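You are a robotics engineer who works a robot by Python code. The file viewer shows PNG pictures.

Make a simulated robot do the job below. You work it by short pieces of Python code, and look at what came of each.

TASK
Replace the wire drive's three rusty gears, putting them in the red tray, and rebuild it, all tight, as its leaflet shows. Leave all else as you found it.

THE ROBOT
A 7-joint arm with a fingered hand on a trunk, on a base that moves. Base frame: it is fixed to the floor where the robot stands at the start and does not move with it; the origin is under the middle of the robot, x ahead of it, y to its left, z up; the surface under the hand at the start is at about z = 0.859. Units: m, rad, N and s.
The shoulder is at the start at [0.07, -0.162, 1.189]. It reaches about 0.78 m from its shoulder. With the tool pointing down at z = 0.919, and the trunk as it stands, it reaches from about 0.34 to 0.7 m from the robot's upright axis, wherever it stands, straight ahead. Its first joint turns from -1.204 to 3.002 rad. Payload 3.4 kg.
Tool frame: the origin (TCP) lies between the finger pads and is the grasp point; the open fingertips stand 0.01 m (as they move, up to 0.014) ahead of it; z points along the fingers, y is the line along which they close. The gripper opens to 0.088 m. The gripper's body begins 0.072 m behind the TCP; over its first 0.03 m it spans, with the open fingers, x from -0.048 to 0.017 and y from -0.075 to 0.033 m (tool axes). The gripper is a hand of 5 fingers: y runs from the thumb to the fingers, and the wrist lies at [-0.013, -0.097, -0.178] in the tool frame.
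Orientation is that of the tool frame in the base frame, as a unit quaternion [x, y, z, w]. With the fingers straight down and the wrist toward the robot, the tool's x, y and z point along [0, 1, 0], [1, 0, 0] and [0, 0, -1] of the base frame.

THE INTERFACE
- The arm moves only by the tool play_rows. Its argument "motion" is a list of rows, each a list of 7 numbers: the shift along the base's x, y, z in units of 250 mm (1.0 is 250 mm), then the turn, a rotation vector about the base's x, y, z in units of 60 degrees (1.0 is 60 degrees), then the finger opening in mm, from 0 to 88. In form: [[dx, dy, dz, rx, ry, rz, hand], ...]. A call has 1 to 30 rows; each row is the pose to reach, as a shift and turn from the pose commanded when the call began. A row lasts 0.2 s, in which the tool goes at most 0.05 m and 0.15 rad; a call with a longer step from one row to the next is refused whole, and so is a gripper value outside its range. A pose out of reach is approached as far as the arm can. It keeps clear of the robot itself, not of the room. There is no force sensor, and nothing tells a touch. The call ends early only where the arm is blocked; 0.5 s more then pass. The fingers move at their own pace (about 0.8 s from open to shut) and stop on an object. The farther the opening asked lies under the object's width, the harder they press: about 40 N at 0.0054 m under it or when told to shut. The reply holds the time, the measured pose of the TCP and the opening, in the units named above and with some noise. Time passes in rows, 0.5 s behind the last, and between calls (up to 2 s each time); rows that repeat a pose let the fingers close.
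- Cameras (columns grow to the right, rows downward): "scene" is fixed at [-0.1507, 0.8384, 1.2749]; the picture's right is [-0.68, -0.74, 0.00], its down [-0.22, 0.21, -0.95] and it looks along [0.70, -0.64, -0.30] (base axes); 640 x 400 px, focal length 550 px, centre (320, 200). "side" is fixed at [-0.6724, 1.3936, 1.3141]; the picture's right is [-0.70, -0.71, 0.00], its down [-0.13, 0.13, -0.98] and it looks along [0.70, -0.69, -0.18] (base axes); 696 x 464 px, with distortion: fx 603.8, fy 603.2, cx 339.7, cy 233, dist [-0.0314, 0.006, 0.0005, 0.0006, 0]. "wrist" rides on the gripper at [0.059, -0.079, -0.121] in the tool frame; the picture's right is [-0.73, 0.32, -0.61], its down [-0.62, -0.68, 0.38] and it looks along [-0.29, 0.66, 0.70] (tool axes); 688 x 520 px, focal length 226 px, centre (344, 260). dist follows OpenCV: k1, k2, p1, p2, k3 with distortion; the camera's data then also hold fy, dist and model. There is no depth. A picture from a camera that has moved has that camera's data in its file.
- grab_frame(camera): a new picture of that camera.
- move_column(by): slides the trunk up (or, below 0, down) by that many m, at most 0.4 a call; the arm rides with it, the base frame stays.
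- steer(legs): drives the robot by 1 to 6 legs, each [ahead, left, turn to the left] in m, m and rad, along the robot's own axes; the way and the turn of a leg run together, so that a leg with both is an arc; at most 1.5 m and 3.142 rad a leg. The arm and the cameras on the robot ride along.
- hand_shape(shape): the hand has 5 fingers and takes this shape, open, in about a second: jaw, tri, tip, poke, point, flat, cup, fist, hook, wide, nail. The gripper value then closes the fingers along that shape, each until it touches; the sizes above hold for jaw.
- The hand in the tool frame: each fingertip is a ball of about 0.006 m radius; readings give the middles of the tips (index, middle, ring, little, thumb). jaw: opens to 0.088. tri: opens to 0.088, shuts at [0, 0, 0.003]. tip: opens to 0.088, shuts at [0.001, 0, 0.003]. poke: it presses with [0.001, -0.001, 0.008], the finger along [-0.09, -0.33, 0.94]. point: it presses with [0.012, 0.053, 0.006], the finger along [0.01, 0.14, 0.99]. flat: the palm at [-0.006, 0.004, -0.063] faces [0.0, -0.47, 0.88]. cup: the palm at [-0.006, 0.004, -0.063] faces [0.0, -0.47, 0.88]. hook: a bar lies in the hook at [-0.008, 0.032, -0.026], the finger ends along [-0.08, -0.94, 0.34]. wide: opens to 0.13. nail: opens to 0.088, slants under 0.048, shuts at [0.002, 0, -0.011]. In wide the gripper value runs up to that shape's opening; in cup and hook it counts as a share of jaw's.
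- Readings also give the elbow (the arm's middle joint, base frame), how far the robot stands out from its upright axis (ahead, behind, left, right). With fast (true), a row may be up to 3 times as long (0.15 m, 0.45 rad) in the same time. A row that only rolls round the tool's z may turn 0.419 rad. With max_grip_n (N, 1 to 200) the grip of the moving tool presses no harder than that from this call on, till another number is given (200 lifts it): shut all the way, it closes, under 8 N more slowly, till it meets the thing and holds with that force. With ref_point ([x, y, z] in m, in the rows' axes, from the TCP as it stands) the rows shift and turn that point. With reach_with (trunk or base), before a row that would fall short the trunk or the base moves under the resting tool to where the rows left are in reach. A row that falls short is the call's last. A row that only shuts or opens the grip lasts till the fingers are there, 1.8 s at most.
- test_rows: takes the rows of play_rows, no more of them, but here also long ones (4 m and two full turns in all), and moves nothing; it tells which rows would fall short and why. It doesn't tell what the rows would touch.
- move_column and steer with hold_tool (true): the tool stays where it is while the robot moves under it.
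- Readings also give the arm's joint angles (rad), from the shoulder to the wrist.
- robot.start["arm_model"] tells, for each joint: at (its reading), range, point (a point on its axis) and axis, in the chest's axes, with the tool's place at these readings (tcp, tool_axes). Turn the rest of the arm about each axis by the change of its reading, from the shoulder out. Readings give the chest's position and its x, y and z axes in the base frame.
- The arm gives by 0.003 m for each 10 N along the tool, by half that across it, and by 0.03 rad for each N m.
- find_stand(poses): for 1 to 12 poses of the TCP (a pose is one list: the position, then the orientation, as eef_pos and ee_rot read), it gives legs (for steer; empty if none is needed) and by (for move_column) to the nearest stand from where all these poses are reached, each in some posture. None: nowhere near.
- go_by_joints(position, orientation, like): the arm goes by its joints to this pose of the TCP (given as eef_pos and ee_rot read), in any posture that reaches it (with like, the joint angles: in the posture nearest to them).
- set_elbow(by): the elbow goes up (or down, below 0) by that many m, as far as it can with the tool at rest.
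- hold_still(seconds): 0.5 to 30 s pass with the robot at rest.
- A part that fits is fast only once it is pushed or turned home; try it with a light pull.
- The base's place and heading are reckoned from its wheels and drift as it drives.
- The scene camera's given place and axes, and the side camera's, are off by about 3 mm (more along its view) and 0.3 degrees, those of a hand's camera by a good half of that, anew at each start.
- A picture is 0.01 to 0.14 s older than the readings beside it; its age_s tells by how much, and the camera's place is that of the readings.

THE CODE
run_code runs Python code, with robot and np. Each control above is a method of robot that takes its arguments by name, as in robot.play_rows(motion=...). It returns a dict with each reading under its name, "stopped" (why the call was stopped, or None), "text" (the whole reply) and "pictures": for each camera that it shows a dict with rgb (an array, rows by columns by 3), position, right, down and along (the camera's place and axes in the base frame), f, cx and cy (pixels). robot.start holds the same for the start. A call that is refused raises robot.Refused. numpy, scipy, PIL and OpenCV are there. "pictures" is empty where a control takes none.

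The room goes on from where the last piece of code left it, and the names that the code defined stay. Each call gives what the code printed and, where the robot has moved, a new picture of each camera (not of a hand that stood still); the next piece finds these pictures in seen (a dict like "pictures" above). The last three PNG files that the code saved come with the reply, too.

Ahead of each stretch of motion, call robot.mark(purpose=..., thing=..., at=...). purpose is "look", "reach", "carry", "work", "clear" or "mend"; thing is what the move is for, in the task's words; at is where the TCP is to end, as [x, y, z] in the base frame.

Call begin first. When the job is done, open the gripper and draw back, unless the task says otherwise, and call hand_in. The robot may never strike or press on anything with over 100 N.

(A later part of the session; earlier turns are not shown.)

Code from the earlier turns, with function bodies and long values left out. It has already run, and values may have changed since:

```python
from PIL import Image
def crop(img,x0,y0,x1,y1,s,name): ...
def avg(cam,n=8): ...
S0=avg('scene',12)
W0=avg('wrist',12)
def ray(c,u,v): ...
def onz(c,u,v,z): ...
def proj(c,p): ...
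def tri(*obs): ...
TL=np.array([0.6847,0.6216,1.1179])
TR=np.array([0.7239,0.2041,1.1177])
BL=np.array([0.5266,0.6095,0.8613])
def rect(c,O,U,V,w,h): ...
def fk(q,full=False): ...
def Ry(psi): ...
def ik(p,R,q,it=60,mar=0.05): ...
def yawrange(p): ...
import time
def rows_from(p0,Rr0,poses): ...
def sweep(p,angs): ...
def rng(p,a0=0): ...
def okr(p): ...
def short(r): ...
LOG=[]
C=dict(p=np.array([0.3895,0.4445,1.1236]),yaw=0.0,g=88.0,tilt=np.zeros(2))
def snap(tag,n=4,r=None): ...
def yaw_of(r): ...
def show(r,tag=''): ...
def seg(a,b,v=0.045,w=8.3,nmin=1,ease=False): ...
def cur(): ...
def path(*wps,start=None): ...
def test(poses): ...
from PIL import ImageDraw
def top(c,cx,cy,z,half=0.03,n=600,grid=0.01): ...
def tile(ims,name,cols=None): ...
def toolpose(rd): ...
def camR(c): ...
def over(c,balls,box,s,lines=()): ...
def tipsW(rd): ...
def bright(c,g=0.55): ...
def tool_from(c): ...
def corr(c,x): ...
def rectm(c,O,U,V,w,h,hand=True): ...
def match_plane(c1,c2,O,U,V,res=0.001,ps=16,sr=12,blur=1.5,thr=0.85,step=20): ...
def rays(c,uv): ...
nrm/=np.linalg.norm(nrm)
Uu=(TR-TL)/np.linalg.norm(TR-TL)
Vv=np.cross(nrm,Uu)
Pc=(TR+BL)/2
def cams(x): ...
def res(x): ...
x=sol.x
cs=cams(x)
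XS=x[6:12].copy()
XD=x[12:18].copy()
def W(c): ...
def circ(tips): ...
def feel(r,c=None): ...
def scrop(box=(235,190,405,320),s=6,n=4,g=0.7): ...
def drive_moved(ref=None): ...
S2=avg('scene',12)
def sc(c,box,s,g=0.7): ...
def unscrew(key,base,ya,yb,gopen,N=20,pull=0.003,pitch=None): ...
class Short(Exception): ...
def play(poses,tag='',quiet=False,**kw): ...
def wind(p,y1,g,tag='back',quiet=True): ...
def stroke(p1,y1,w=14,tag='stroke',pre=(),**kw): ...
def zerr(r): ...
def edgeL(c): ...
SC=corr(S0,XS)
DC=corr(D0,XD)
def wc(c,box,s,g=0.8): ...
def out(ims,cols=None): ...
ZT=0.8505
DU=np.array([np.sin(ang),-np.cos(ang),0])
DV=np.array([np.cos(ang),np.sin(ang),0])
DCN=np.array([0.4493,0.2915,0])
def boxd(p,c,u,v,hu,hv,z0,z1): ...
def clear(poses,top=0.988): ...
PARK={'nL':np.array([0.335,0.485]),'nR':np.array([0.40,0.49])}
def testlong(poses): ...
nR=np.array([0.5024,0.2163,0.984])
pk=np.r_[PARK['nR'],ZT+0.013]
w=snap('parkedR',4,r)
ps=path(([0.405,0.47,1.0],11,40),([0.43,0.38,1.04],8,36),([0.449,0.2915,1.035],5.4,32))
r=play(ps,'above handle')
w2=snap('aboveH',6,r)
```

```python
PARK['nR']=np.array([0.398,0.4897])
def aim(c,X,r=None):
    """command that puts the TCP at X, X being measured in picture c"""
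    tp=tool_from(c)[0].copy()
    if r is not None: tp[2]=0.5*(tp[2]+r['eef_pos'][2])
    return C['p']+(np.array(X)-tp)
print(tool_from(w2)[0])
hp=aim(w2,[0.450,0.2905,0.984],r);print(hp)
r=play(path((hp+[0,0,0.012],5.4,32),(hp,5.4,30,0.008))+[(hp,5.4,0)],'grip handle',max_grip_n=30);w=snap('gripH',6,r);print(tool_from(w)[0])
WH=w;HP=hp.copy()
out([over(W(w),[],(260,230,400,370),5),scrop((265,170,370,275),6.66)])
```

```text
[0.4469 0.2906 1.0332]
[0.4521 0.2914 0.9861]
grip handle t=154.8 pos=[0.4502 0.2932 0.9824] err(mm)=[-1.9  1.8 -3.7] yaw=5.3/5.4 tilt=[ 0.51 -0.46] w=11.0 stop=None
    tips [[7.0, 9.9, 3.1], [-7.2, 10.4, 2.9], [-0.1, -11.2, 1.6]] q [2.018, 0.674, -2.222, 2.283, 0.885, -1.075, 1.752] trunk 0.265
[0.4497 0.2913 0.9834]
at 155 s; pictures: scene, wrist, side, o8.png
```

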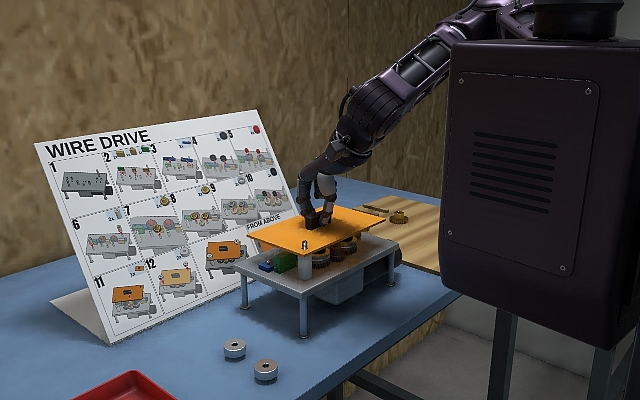

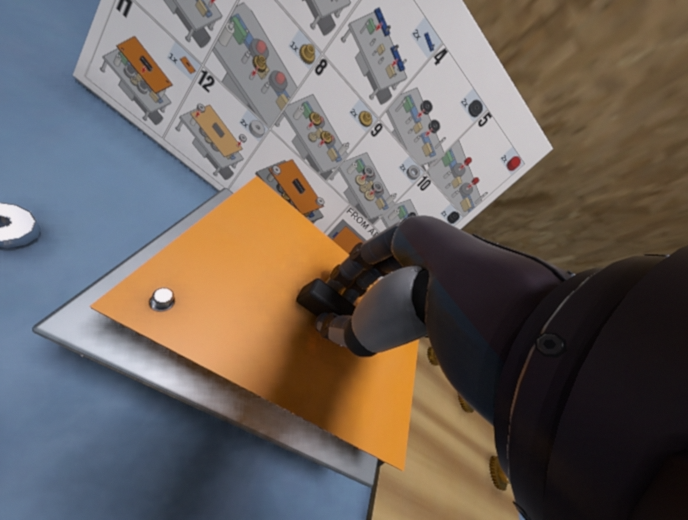

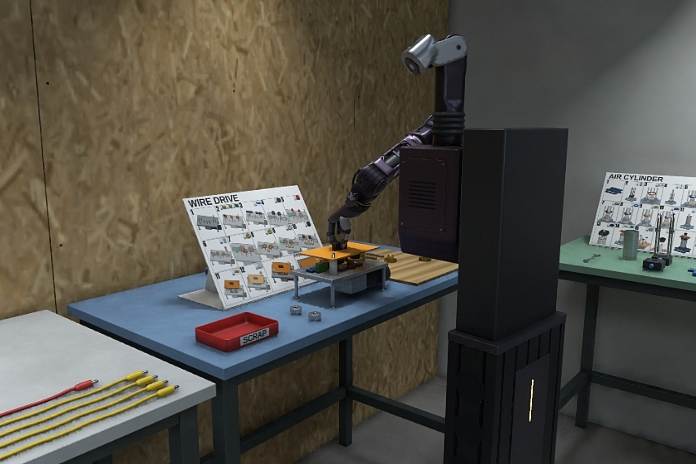

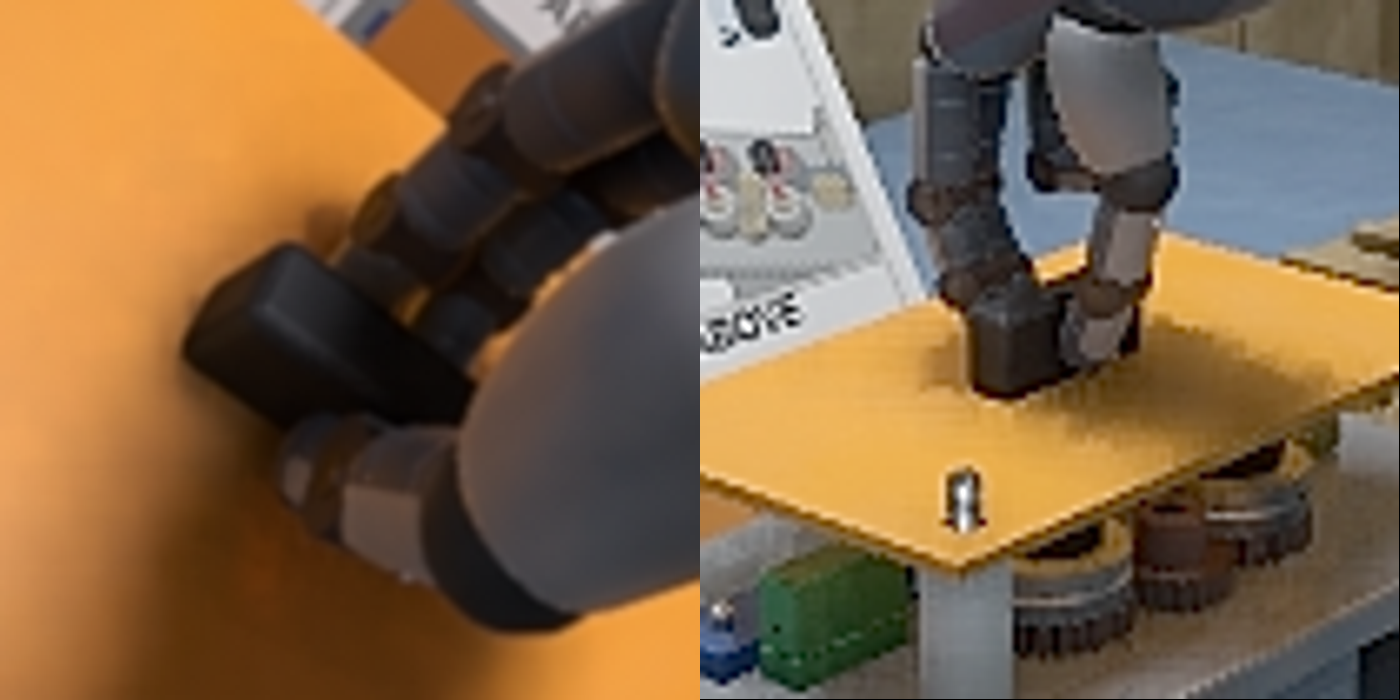

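```python
robot.mark(purpose="carry",thing="cover",at=[0.42,0.0,0.875])
r=play(path((hp+[0,0,0.012],5.4,0,0.003),(hp+[0,0,0.035],5.4,0,0.012)),'lift cover');w=snap('liftH',6,r);print(tool_from(w)[0]);drive_moved()
out([scrop((225,160,405,320),6)])
```

```text
lift cover t=156.5 pos=[0.4501 0.2939 1.0201] err(mm)=[-2.   2.5 -1. ] yaw=5.1/5.4 tilt=[ 0.51 -0.46] w=6.6 stop=None
    tips [[7.4, 11.7, 3.3], [-8.8, 7.0, 2.9], [5.3, -9.7, 2.4]] q [2.114, 0.691, -2.176, 2.29, 1.028, -1.084, 1.674] trunk 0.265
[0.4496 0.2928 1.0214]
   drive shift px [(-0.01, 0.04, 0.99), (0.09, -0.13, 0.87), (0.05, 0.04, 0.68), (-0.05, 0.05, 0.96)]
at 157 s; pictures: scene, wrist, side, o9.png
```

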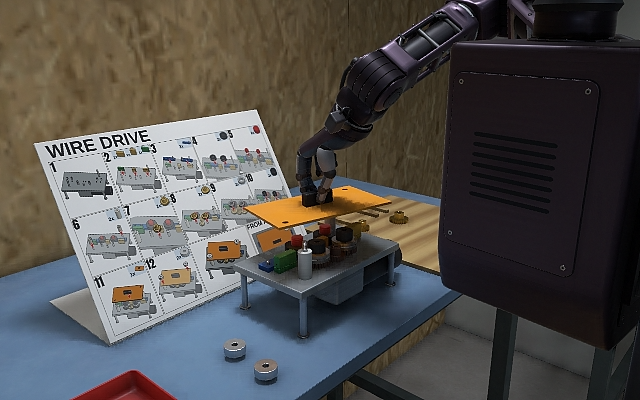

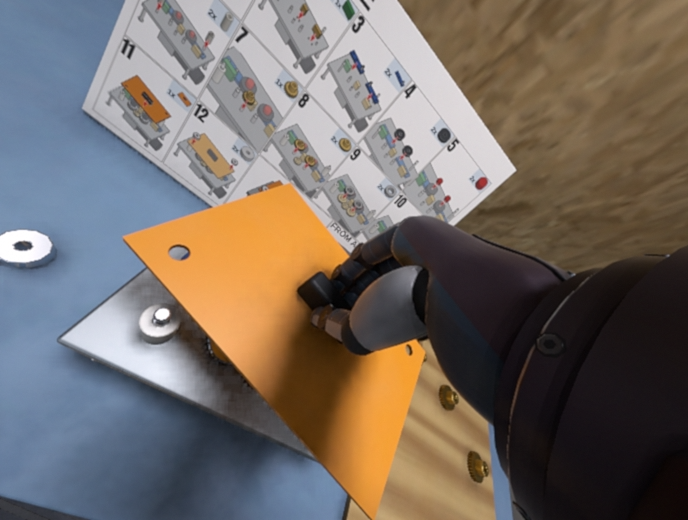

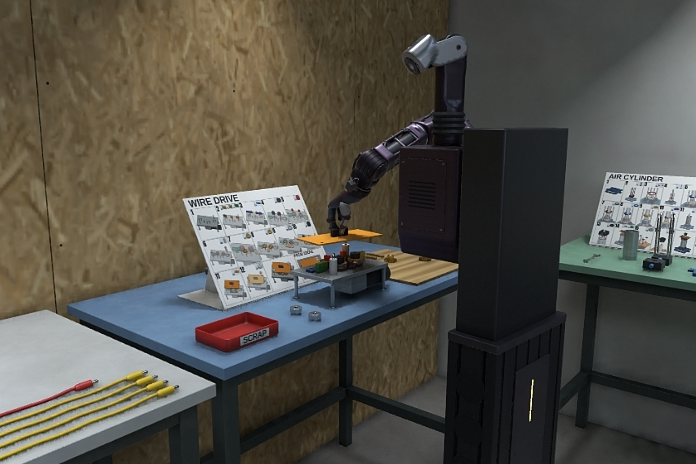

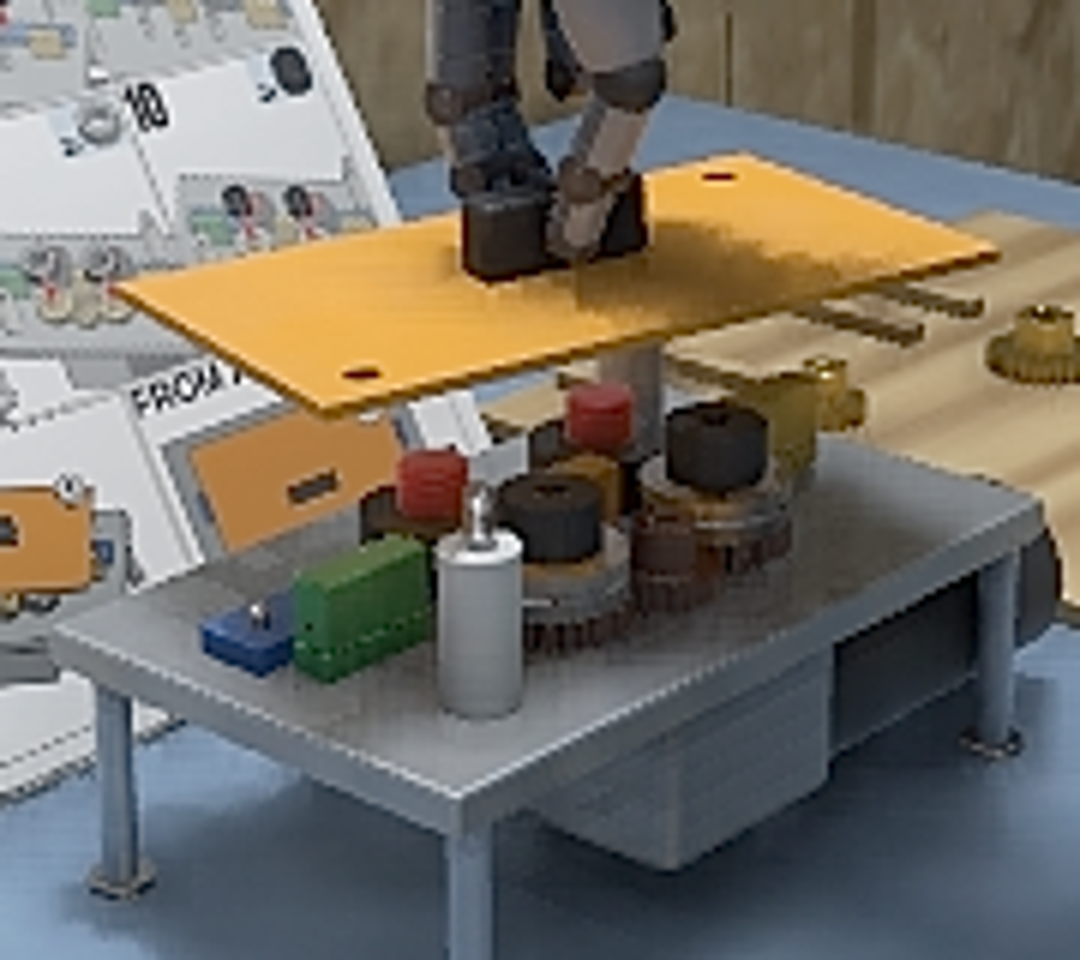

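```python
S4=corr(avg('scene',8),XS)
cw=W(w)
a=tri((cw,122.5,237),(S4,225+325/6,160+412/6));b=tri((cw,290,183),(S4,225+108/6,160+284/6));c_=tri((cw,372,520.5),(S4,225+1000/6,160+250/6));d_=tri((cw,425.5,353),(S4,225+742/6,160+152/6))
print(a,b,c_,d_,sep='\n')
e=b[0]-a[0];print(np.degrees(np.arctan2(e[1],e[0])),np.linalg.norm(e),np.linalg.norm(c_[0]-a[0]),(a[0]+b[0]+c_[0]+d_[0])/4)
AH=LOG[[l['tag'] for l in LOG].index('aboveH')];AR=LOG[[l['tag'] for l in LOG].index('aboveR')]
out([top(W(AR),0.5,-0.06,0.859,0.2,800,0.05),top(cs['W0'],0.5,-0.06,0.859,0.2,800,0.05)])
```

```text
(array([0.4078, 0.4021, 1.0066]), [array([ 0.1, -0.9]), array([0.3, 0.1])])
(array([0.5265, 0.3791, 1.0024]), [array([ 0.4, -1.1]), array([0.4, 0.4])])
(array([0.3696, 0.2108, 1.0128]), [array([-0.4, -0.8]), array([ 0.1, -0.2])])
(array([0.4857, 0.1874, 1.0095]), [array([-0.3, -0.5]), array([ 0.2, -0.1])])
-10.975260617553408 0.12106502883398543 0.19518421140646738 [0.4474 0.2948 1.0078]
at 157 s; pictures: o10.png
```

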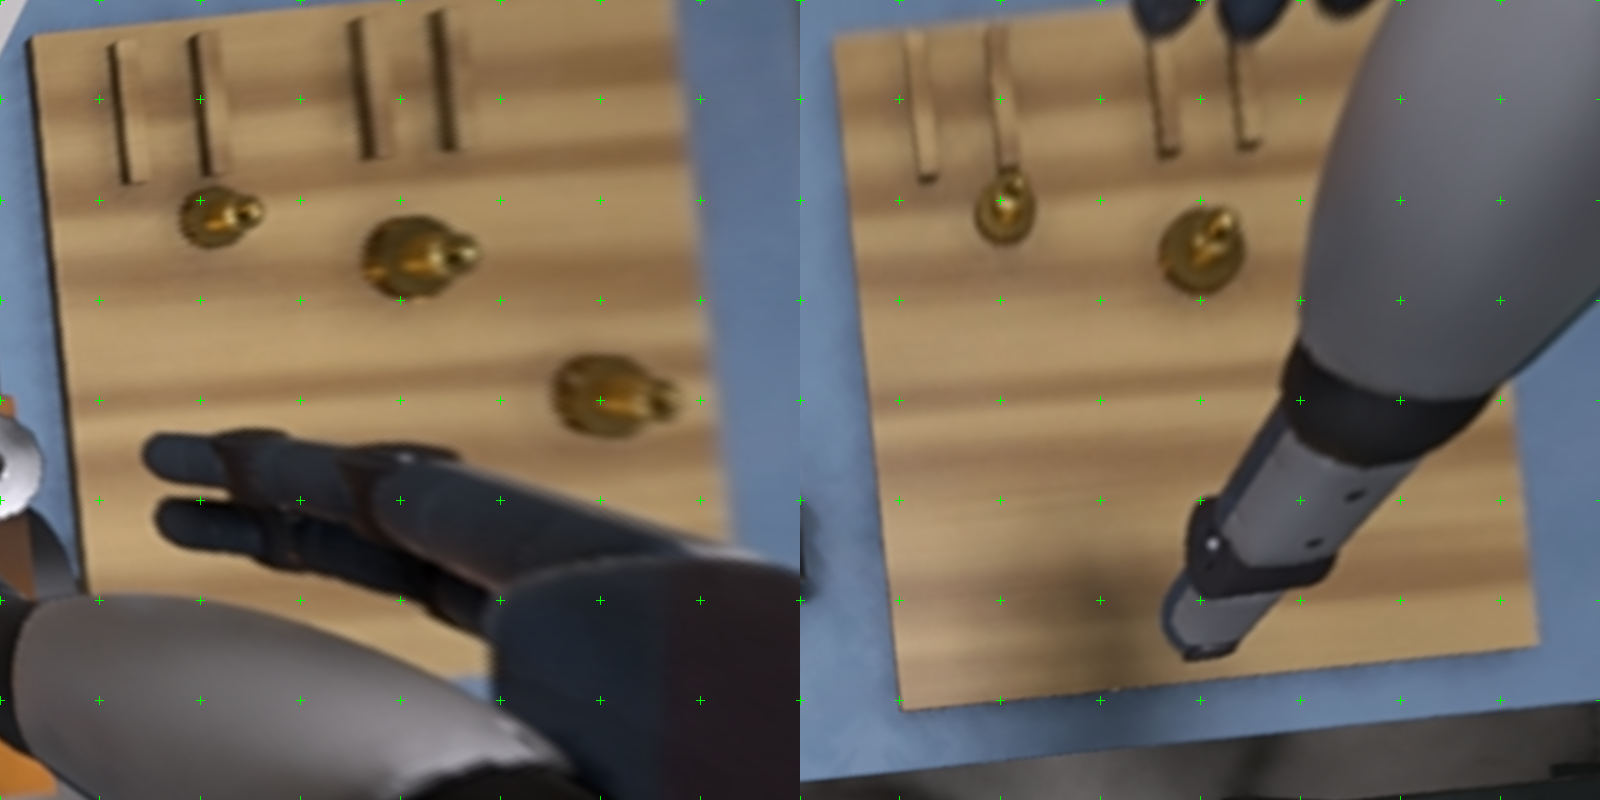

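```python
pkc=np.array([0.427,-0.015,0.875])
ps=path(([0.448,0.27,1.035],5.4,0,0.02),([0.44,0.10,1.03],5.4,0,0.035),([0.43,0.0,1.0],5.4,0,0.035),(pkc+[0,0,0.085],5.4,0,0.035),(pkc+[0,0,0.02],5.4,0,0.025),(pkc+[0,0,0.008],5.4,0,0.008))
print(len(ps),clear(ps),test(ps))
r=play(ps,'carry cover');w=snap('parkC',4,r);print(tool_from(w)[0])
```

```text
17 {'drive': 0.057, 'tray': 0.356, 'leaf': 0.149} None
carry cover t=160.4 pos=[ 0.426  -0.0137  0.882 ] err(mm)=[-1.   1.3 -1. ] yaw=5.3/5.4 tilt=[ 0.26 -0.39] w=6.5 stop=None
    tips [[7.9, 9.0, 3.6], [-7.3, 8.0, 2.1], [1.9, -11.2, 2.1]] q [1.822, 1.546, -2.283, 1.873, 1.124, -0.525, 0.483] trunk 0.265
[ 0.4248 -0.0153  0.8815]
at 160 s; pictures: scene, wrist, side
```

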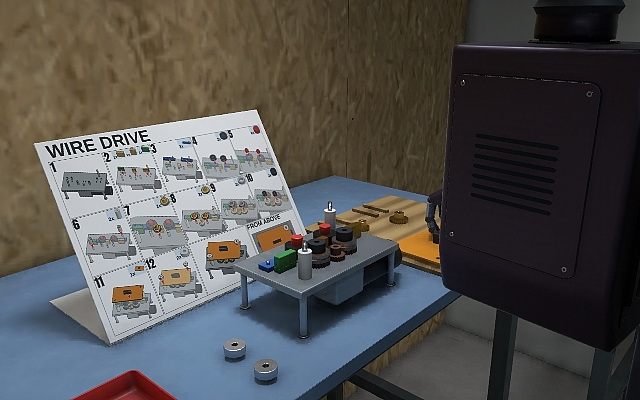

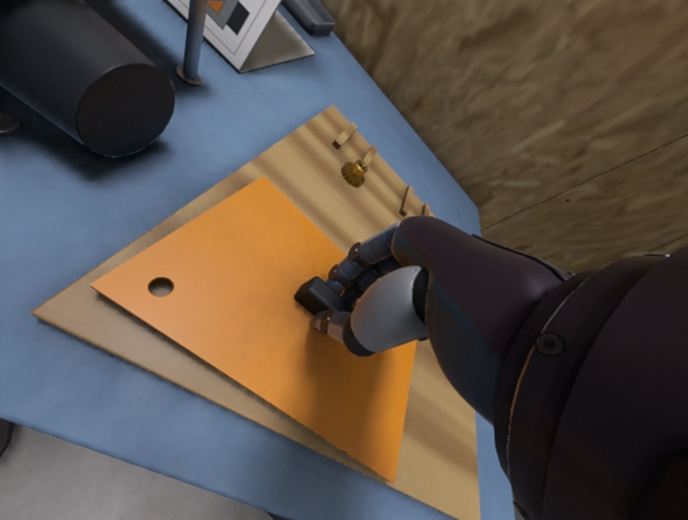

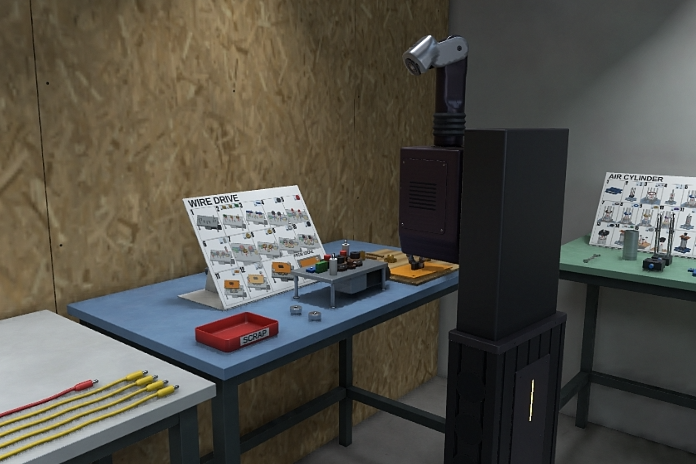

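```python
p=pkc+[0,0,0.001]
r=play(path((p,5.4,0,0.0025)),'set cover');w=snap('setC',4,r)
robot.mark(purpose="clear",thing="cover",at=list(p+[0,0,0.07]))
r=play([(p,5.4,36)]+path((p+[0,0,0.07],5.4,36,0.035),start=(p,5.4,36)),'up');w=snap('parkedC',6,r)
robot.mark(purpose="reach",thing="black knob on the right drive roll",at=[0.43,0.262,0.96])
ps=path(([0.43,0.05,1.01],0,38),([0.44,0.19,1.03],-15,40));print(clear(ps),test(ps))
r=play(ps,'way');w1=snap('open1',8,r)
out(Image.fromarray(w1['rgb']).resize((1376,1040),Image.LANCZOS))
out(top(W(w),0.427,-0.015,0.862,0.13,780,0.02))
```

```text
set cover t=161.3 pos=[ 0.426  -0.0137  0.8768] err(mm)=[-1.   1.3  0.8] yaw=5.3/5.4 tilt=[ 0.26 -0.39] w=6.5 stop=None
    tips [[7.9, 9.0, 3.6], [-7.3, 8.0, 2.1], [1.9, -11.2, 2.1]] q [1.805, 1.536, -2.29, 1.862, 1.103, -0.503, 0.504] trunk 0.266
up t=164.0 pos=[ 0.4265 -0.0142  0.9434] err(mm)=[-0.5  0.8 -2.6] yaw=5.3/5.4 tilt=[ 0.35 -0.47] w=37.9 stop=None
    tips [[6.7, 23.2, 3.3], [-7.3, 24.0, 3.4], [0.4, -25.4, 2.0]] q [1.906, 1.625, -2.115, 1.941, 1.278, -0.764, 0.339] trunk 0.266
{'drive': 0.061, 'tray': 0.403, 'leaf': 0.17} None
way t=165.9 pos=[0.4398 0.1908 1.0313] err(mm)=[-0.2  0.8  1.3] yaw=-15.1/-15.0 tilt=[ 0.14 -0.18] w=40.3 stop=None
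    tips [[6.3, 25.3, 3.8], [-6.5, 26.5, 2.8], [-0.7, -26.6, 1.6]] q [2.037, 1.019, -2.032, 2.356, 1.044, -1.381, 1.663] trunk 0.266
at 166 s; pictures: scene, wrist, side, o11.png, o12.png
```

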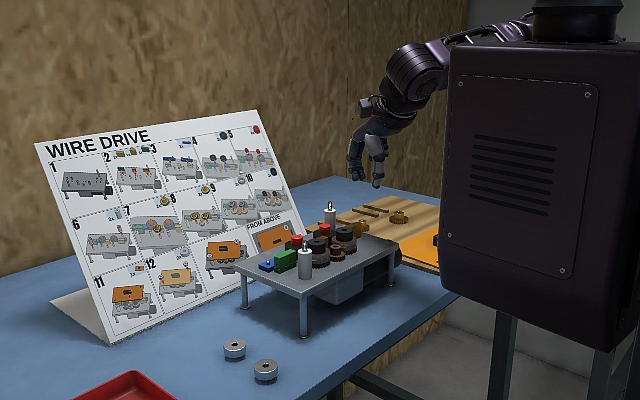

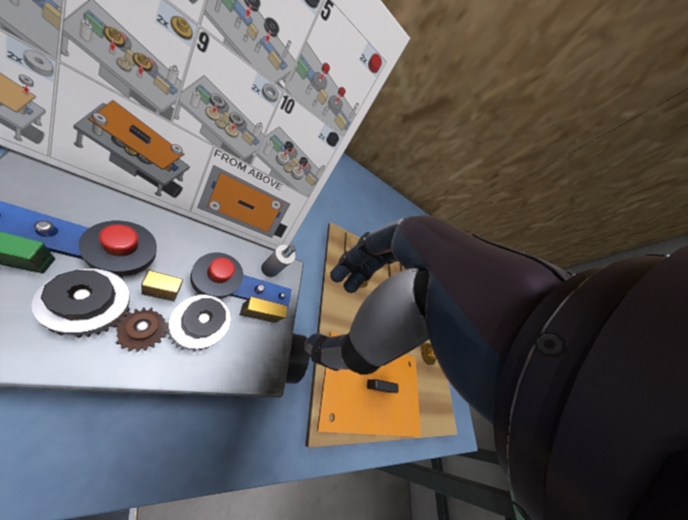

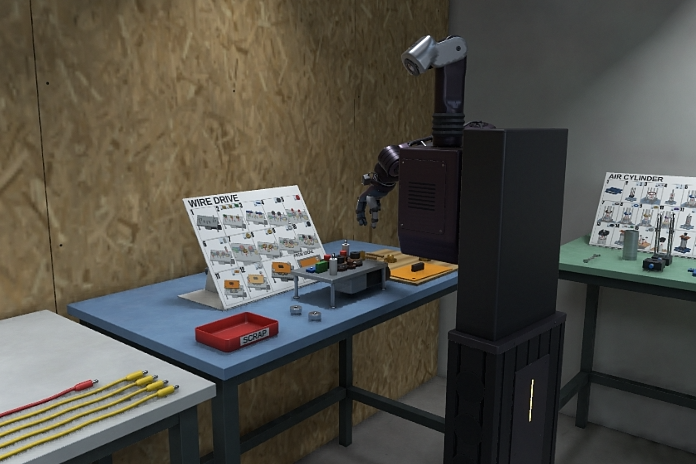

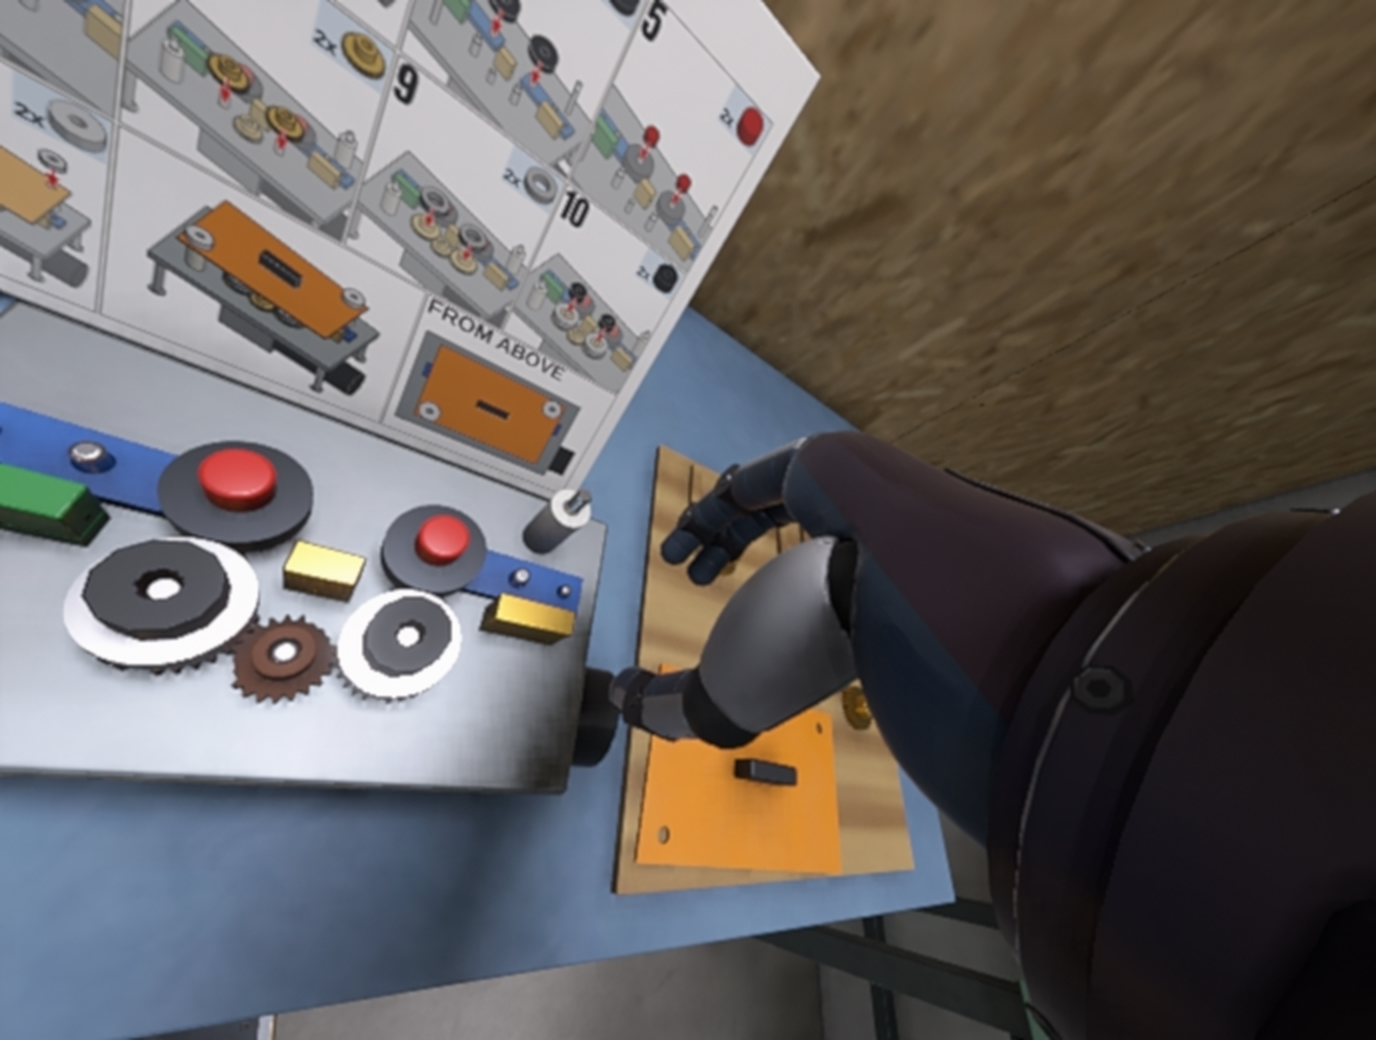

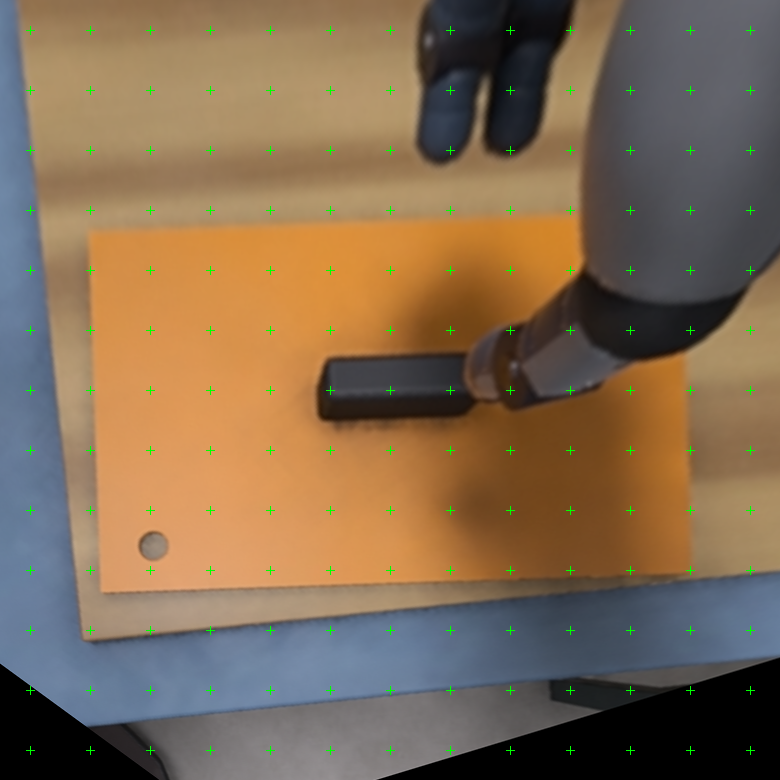

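```python
S5=corr(avg('scene',12),XS);D5=corr(avg('side',12),XD)
out(sc(S5,(255,195,375,285),14,0.6))
out(sc(W(w1),(10,200,310,370),5.5,0.8))
```

```text
at 166 s; pictures: o13.png, o14.png
```

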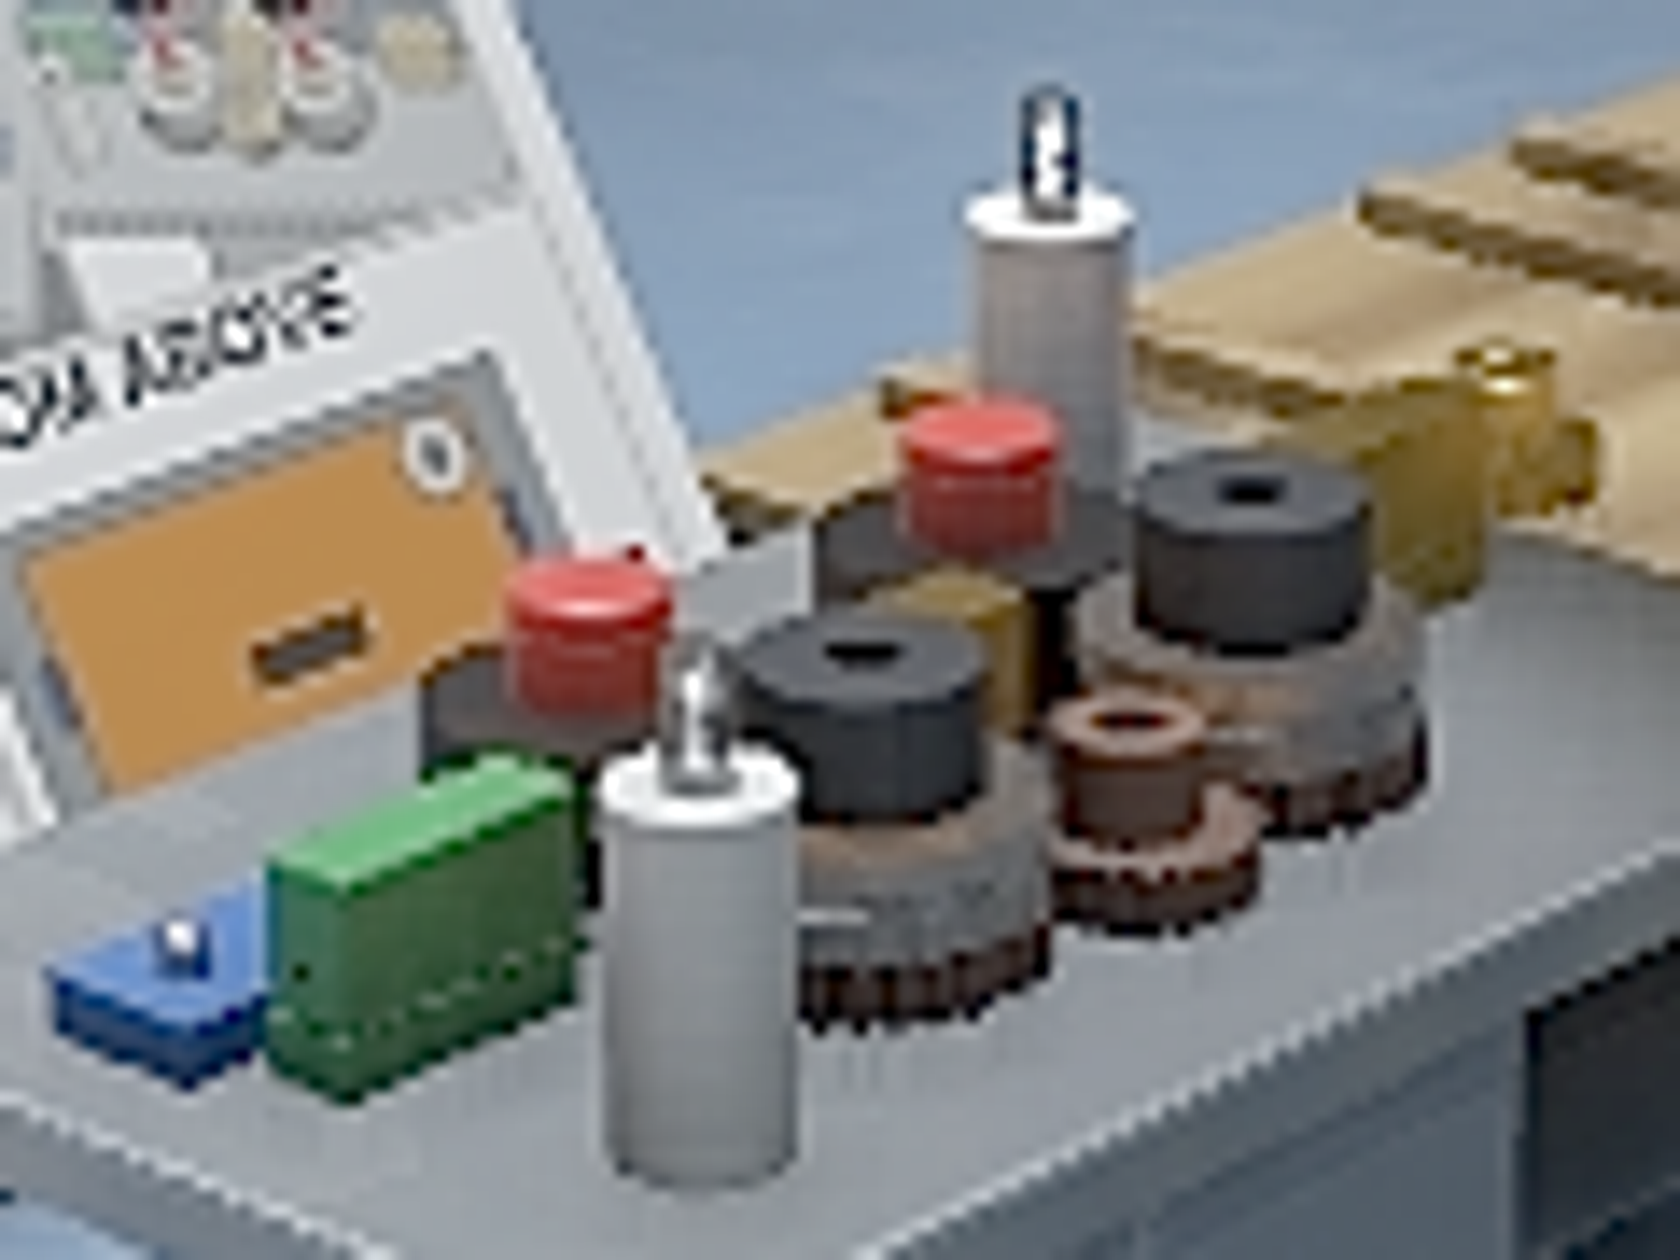

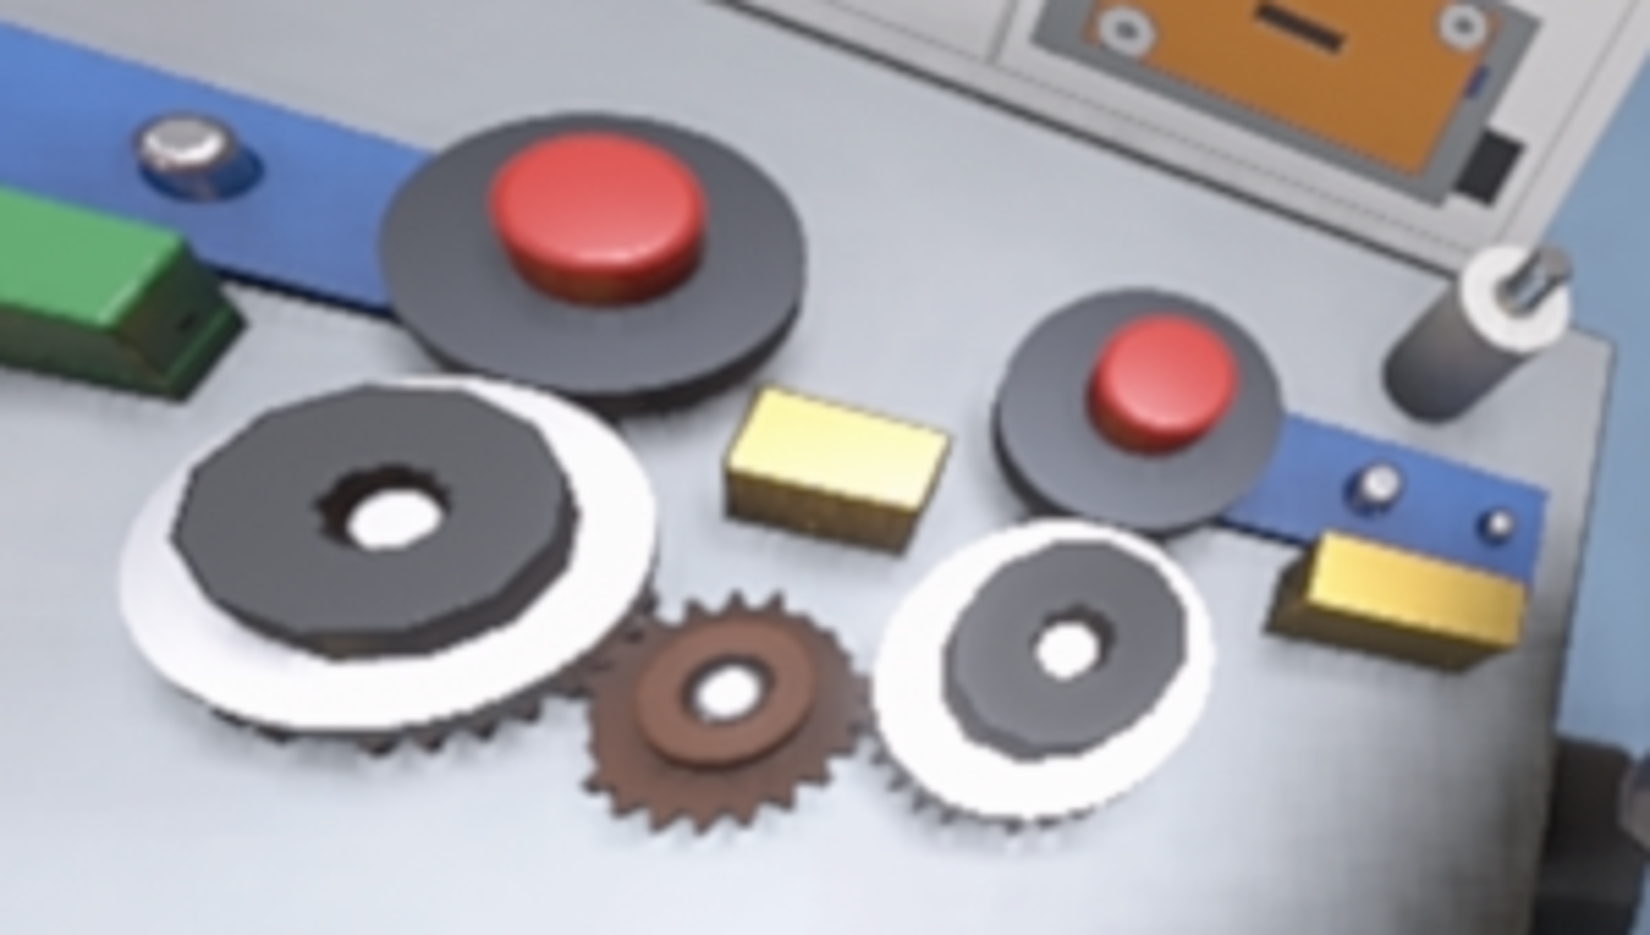

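```python
c1=W(w1)
def sp(u,v): return (S5,255+u/14,195+v/14)
def wp(u,v): return (c1,10+u/5.5,200+v/5.5)
for n,(a,b) in dict(knobL=((862,652),(383,508)),knobR=((1250,492),(1073,643)),pin=((1130,720),(727,690)),capL=((590,592),(597,200)),capR=((982,428),(1168,371)),studR=((1050,97),(1550,265)),spacerR=((1050,213),(1513,298))).items():
    p,e=tri(sp(*a),wp(*b));print(n,p,e,'uv',np.round([(p-DCN)@DU*1000,(p-DCN)@DV*1000],1))
out([top(c1,0.44,0.29,0.961,0.075,900),top(c1,0.44,0.29,0.947,0.075,900)])
```

```text
knobL [0.4193 0.322  0.9618] [array([0.5, 0.1]), array([-0.5, -1.3])] uv [-33.2 -27. ]
knobR [0.4258 0.2568 0.9616] [array([0.3, 0. ]), array([-0.3, -0.7])] uv [ 32.4 -26.6]
pin [0.4127 0.2883 0.9465] [array([0.3, 0. ]), array([-0.3, -0.8])] uv [ -0.3 -36.7]
capL [0.4601 0.3266 0.9582] [array([0.1, 0. ]), array([-0.1, -0.3])] uv [-33.9  14.1]
capR [0.4667 0.261  0.9593] [array([ 0., -0.]), array([-0.1, -0.1])] uv [32.  14.5]
studR [0.4996 0.2181 0.9825] [array([0.3, 0.1]), array([-0.2, -0.7])] uv [77.8 43.2]
spacerR [0.5001 0.2179 0.9674] [array([0.2, 0. ]), array([-0.1, -0.4])] uv [78.1 43.6]
at 166 s; pictures: o15.png
```

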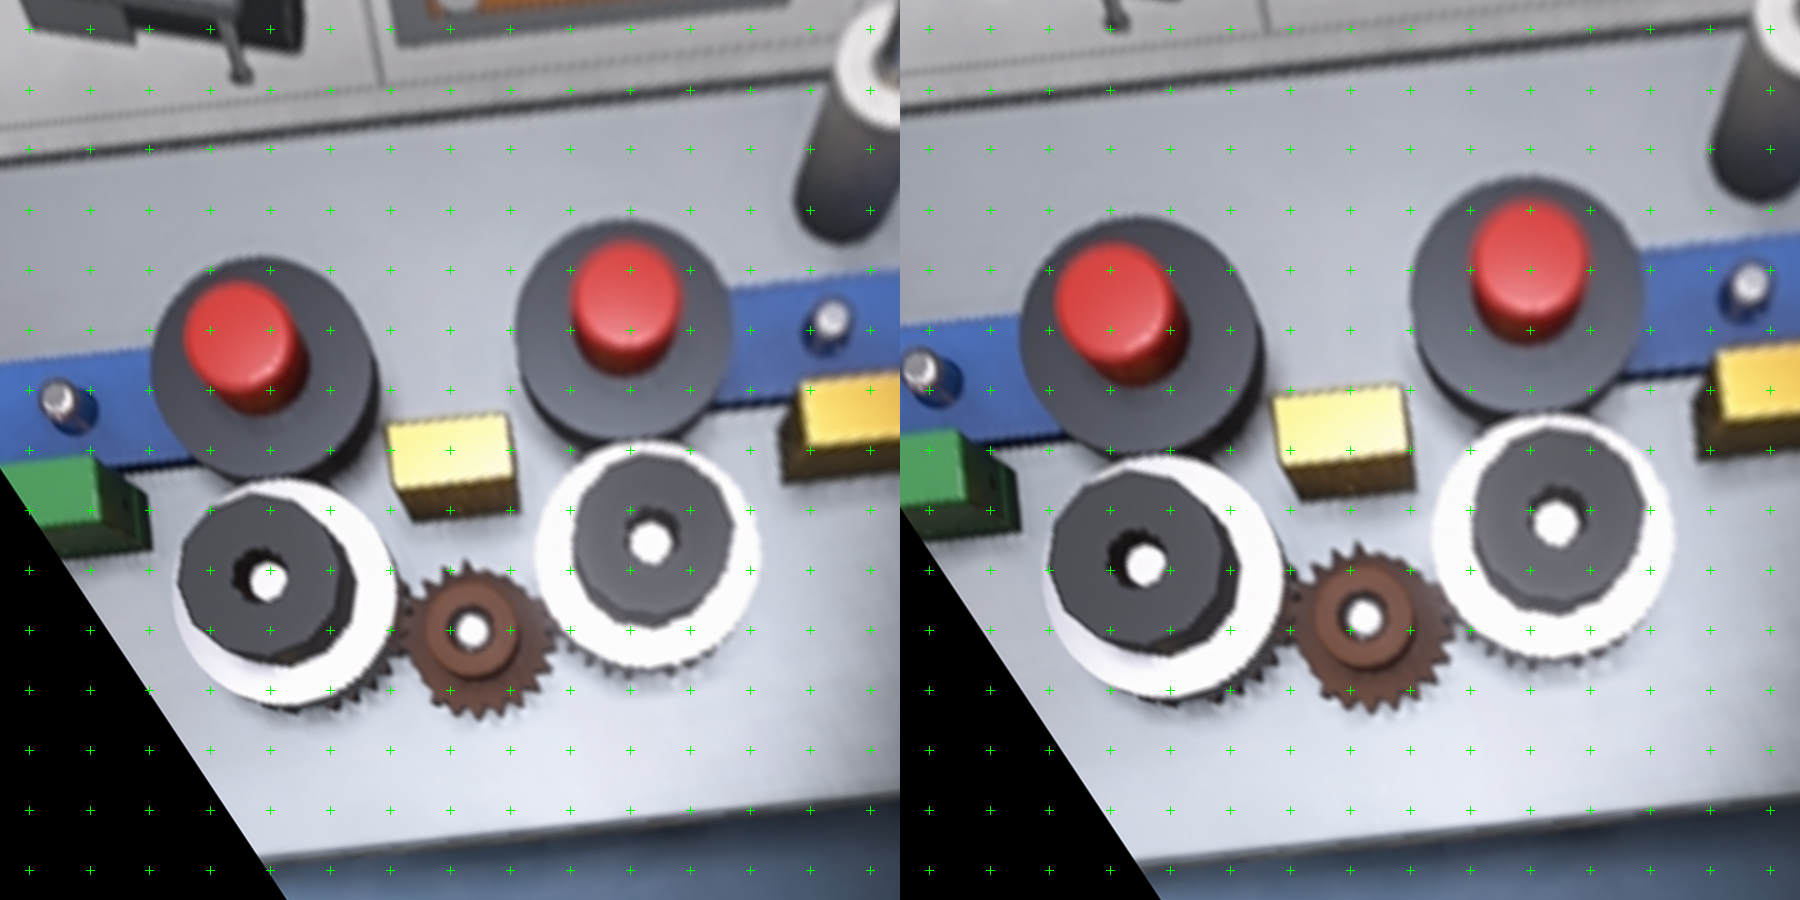

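```python
TL2=[l for l in LOG if l['tag']=='turnL2'][0];p,R=tool_from(TL2);p=np.array([0.3947,0.3693,0.985])
S2c=bright(corr(S2,XS),0.55)
def yz(c,p,R,xo,n=880):
    O=p+R@np.array([xo,-0.055,-0.09]);im=Image.fromarray(rect(c,O,R@np.array([0,0.12,0]),R@np.array([0,0,0.12]),n,n));d=ImageDraw.Draw(im)
    for y in range(-50,61,10):
        for z in range(-80,21,10):
            u=(y+55)/120*n;v=(z+90)/120*n;col=(255,0,0) if y==0 or z==0 else (0,255,0)
            d.line([u-4,v,u+4,v],fill=col);d.line([u,v-4,u,v+4],fill=col)
    return im
print(R.round(2))
out([yz(S2c,p,R,-0.008),yz(S2c,p,R,0.003)])
```

```text
[[ 0.42 -0.91 -0.  ]
 [-0.91 -0.42  0.  ]
 [-0.    0.   -1.  ]]
at 166 s; pictures: o16.png
```

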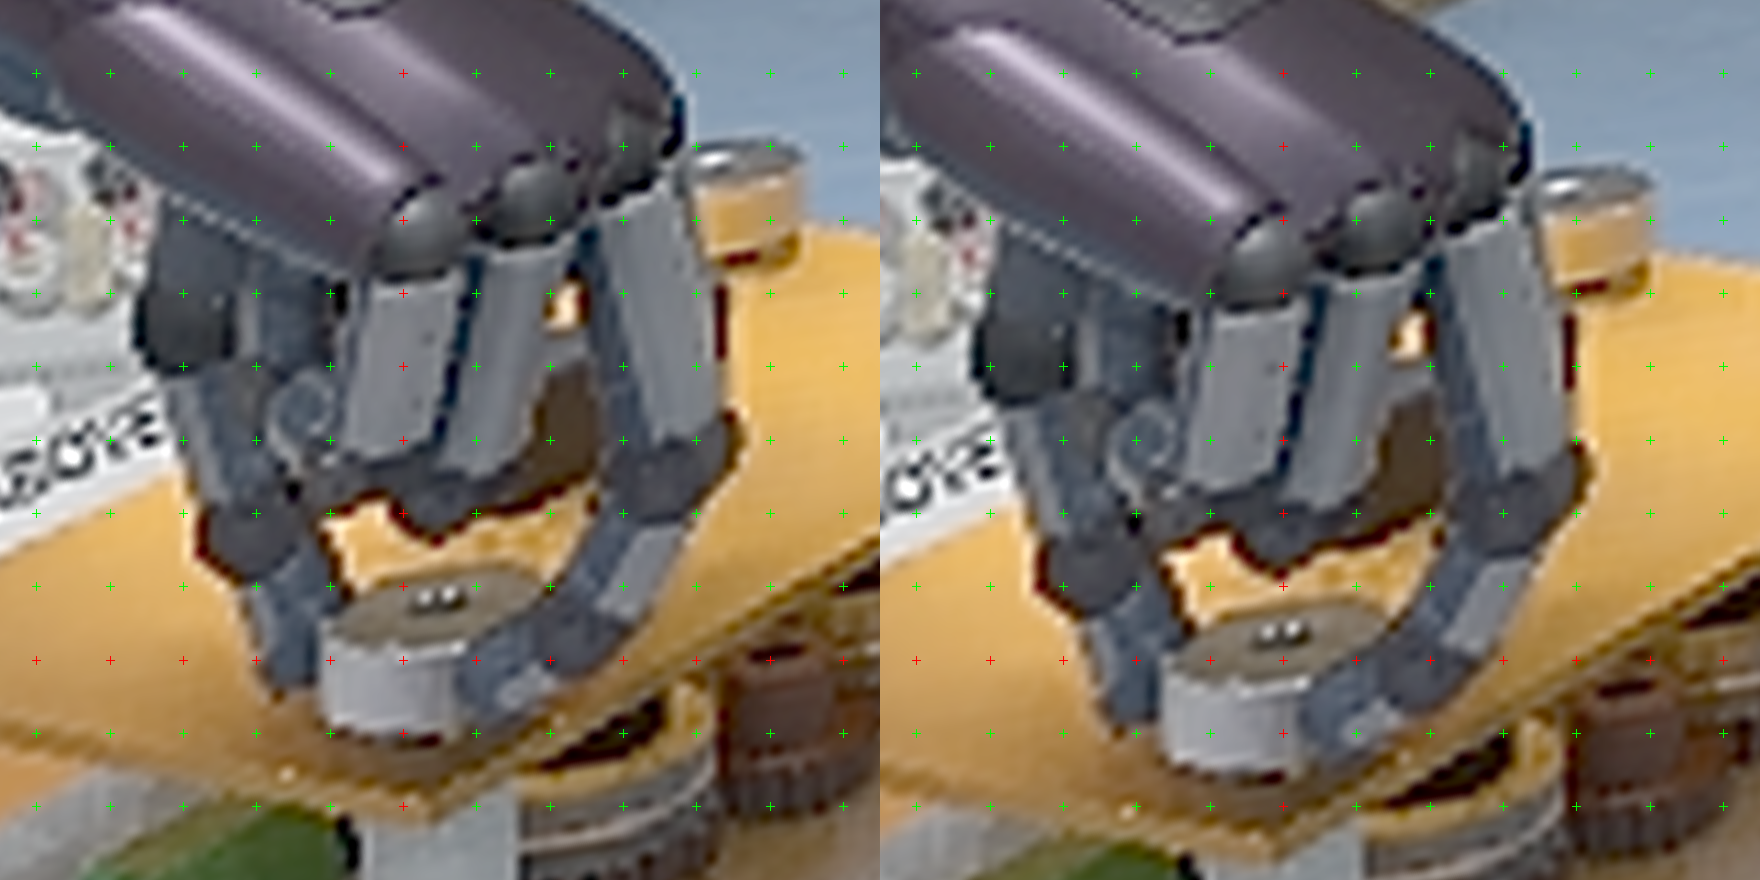

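```python
def L(tag): return [l for l in LOG if l['tag']==tag][-1]
tags=['start2','A','B','gripL','turnL1','backL','parkL','parkedL','aboveR','turnR','turnR7','liftR','parkedR','aboveH','gripH','liftH','open1']
V={t:L(t) for t in tags};V['W0']=W0
Vc={k:W(v) for k,v in V.items()};Vc['S']=SC;Vc['D']=DC
n1=nrm+x[18]*Uu+x[19]*Vv;n1/=np.linalg.norm(n1);p1=Pc+x[20]*nrm
onp=lambda q:q-((q-p1)@n1)*n1
LO,LU,LV=onp(TL),onp(TR)-onp(TL),onp(BL)-onp(TL)
t=time.time();M2={}
refs=['A','S','aboveH','open1','aboveR']
for i in Vc:
    for j in refs:
        if i==j or (j,i) in M2 or (i=='D' and j not in('S','A')): continue
        m=match_plane(Vc[i],Vc[j],LO,LU,LV,res=0.0008,ps=16,sr=10,blur=1.6,step=22)
        if len(m)>=10: M2[(i,j)]=m
print(time.time()-t,{k:len(v) for k,v in M2.items()})
```

```text
25.13839340209961 {('start2', 'A'): 76, ('start2', 'S'): 143, ('start2', 'aboveH'): 98, ('start2', 'open1'): 13, ('A', 'S'): 187, ('A', 'aboveH'): 163, ('A', 'open1'): 109, ('A', 'aboveR'): 27, ('B', 'A'): 57, ('B', 'S'): 44, ('B', 'aboveH'): 25, ('B', 'open1'): 58, ('B', 'aboveR'): 26, ('gripL', 'A'): 47, ('gripL', 'S'): 34, ('gripL', 'aboveH'): 21, ('gripL', 'open1'): 48, ('gripL', 'aboveR'): 23, ('turnL1', 'A'): 168, ('turnL1', 'S'): 167, ('turnL1', 'aboveH'): 142, ('turnL1', 'open1'): 95, ('turnL1', 'aboveR'): 18, ('backL', 'A'): 60, ('backL', 'S'): 50, ('backL', 'aboveH'): 32, ('backL', 'open1'): 60, ('backL', 'aboveR'): 23, ('parkL', 'A'): 119, ('parkL', 'S'): 168, ('parkL', 'aboveH'): 140, ('parkL', 'open1'): 35, ('parkedL', 'A'): 133, ('parkedL', 'S'): 188, ('parkedL', 'aboveH'): 147, ('parkedL', 'open1'): 43, ('aboveR', 'S'): 23, ('aboveR', 'open1'): 31, ('turnR', 'A'): 13, ('turnR', 'S'): 11, ('turnR', 'open1'): 13, ('turnR', 'aboveR'): 13, ('turnR7', 'A'): 15, ('turnR7', 'S'):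 13, ('turnR7', 'open1'): 15, ('turnR7', 'aboveR'): 14, ('liftR', 'A'): 16, ('liftR', 'S'): 11, ('liftR', 'open1'): 16, ('liftR', 'aboveR'): 15, ('parkedR', 'A'): 74, ('parkedR', 'S'): 135, ('parkedR', 'aboveH'): 96, ('aboveH', 'S'): 180, ('aboveH', 'open1'): 71, ('gripH', 'A'): 150, ('gripH', 'S'): 151, ('gripH', 'aboveH'): 143, ('gripH', 'open1'): 70, ('liftH', 'A'): 143, ('liftH', 'S'): 161, ('liftH', 'aboveH'): 160, ('liftH', 'open1'): 51, ('open1', 'S'): 102, ('W0', 'A'): 137, ('W0', 'S'): 128, ('W0', 'aboveH'): 101, ('W0', 'open1'): 102, ('W0', 'aboveR'): 23, ('D', 'A'): 174, ('D', 'S'): 238}
at 166 s; pictures: none, as the robot has not moved
```

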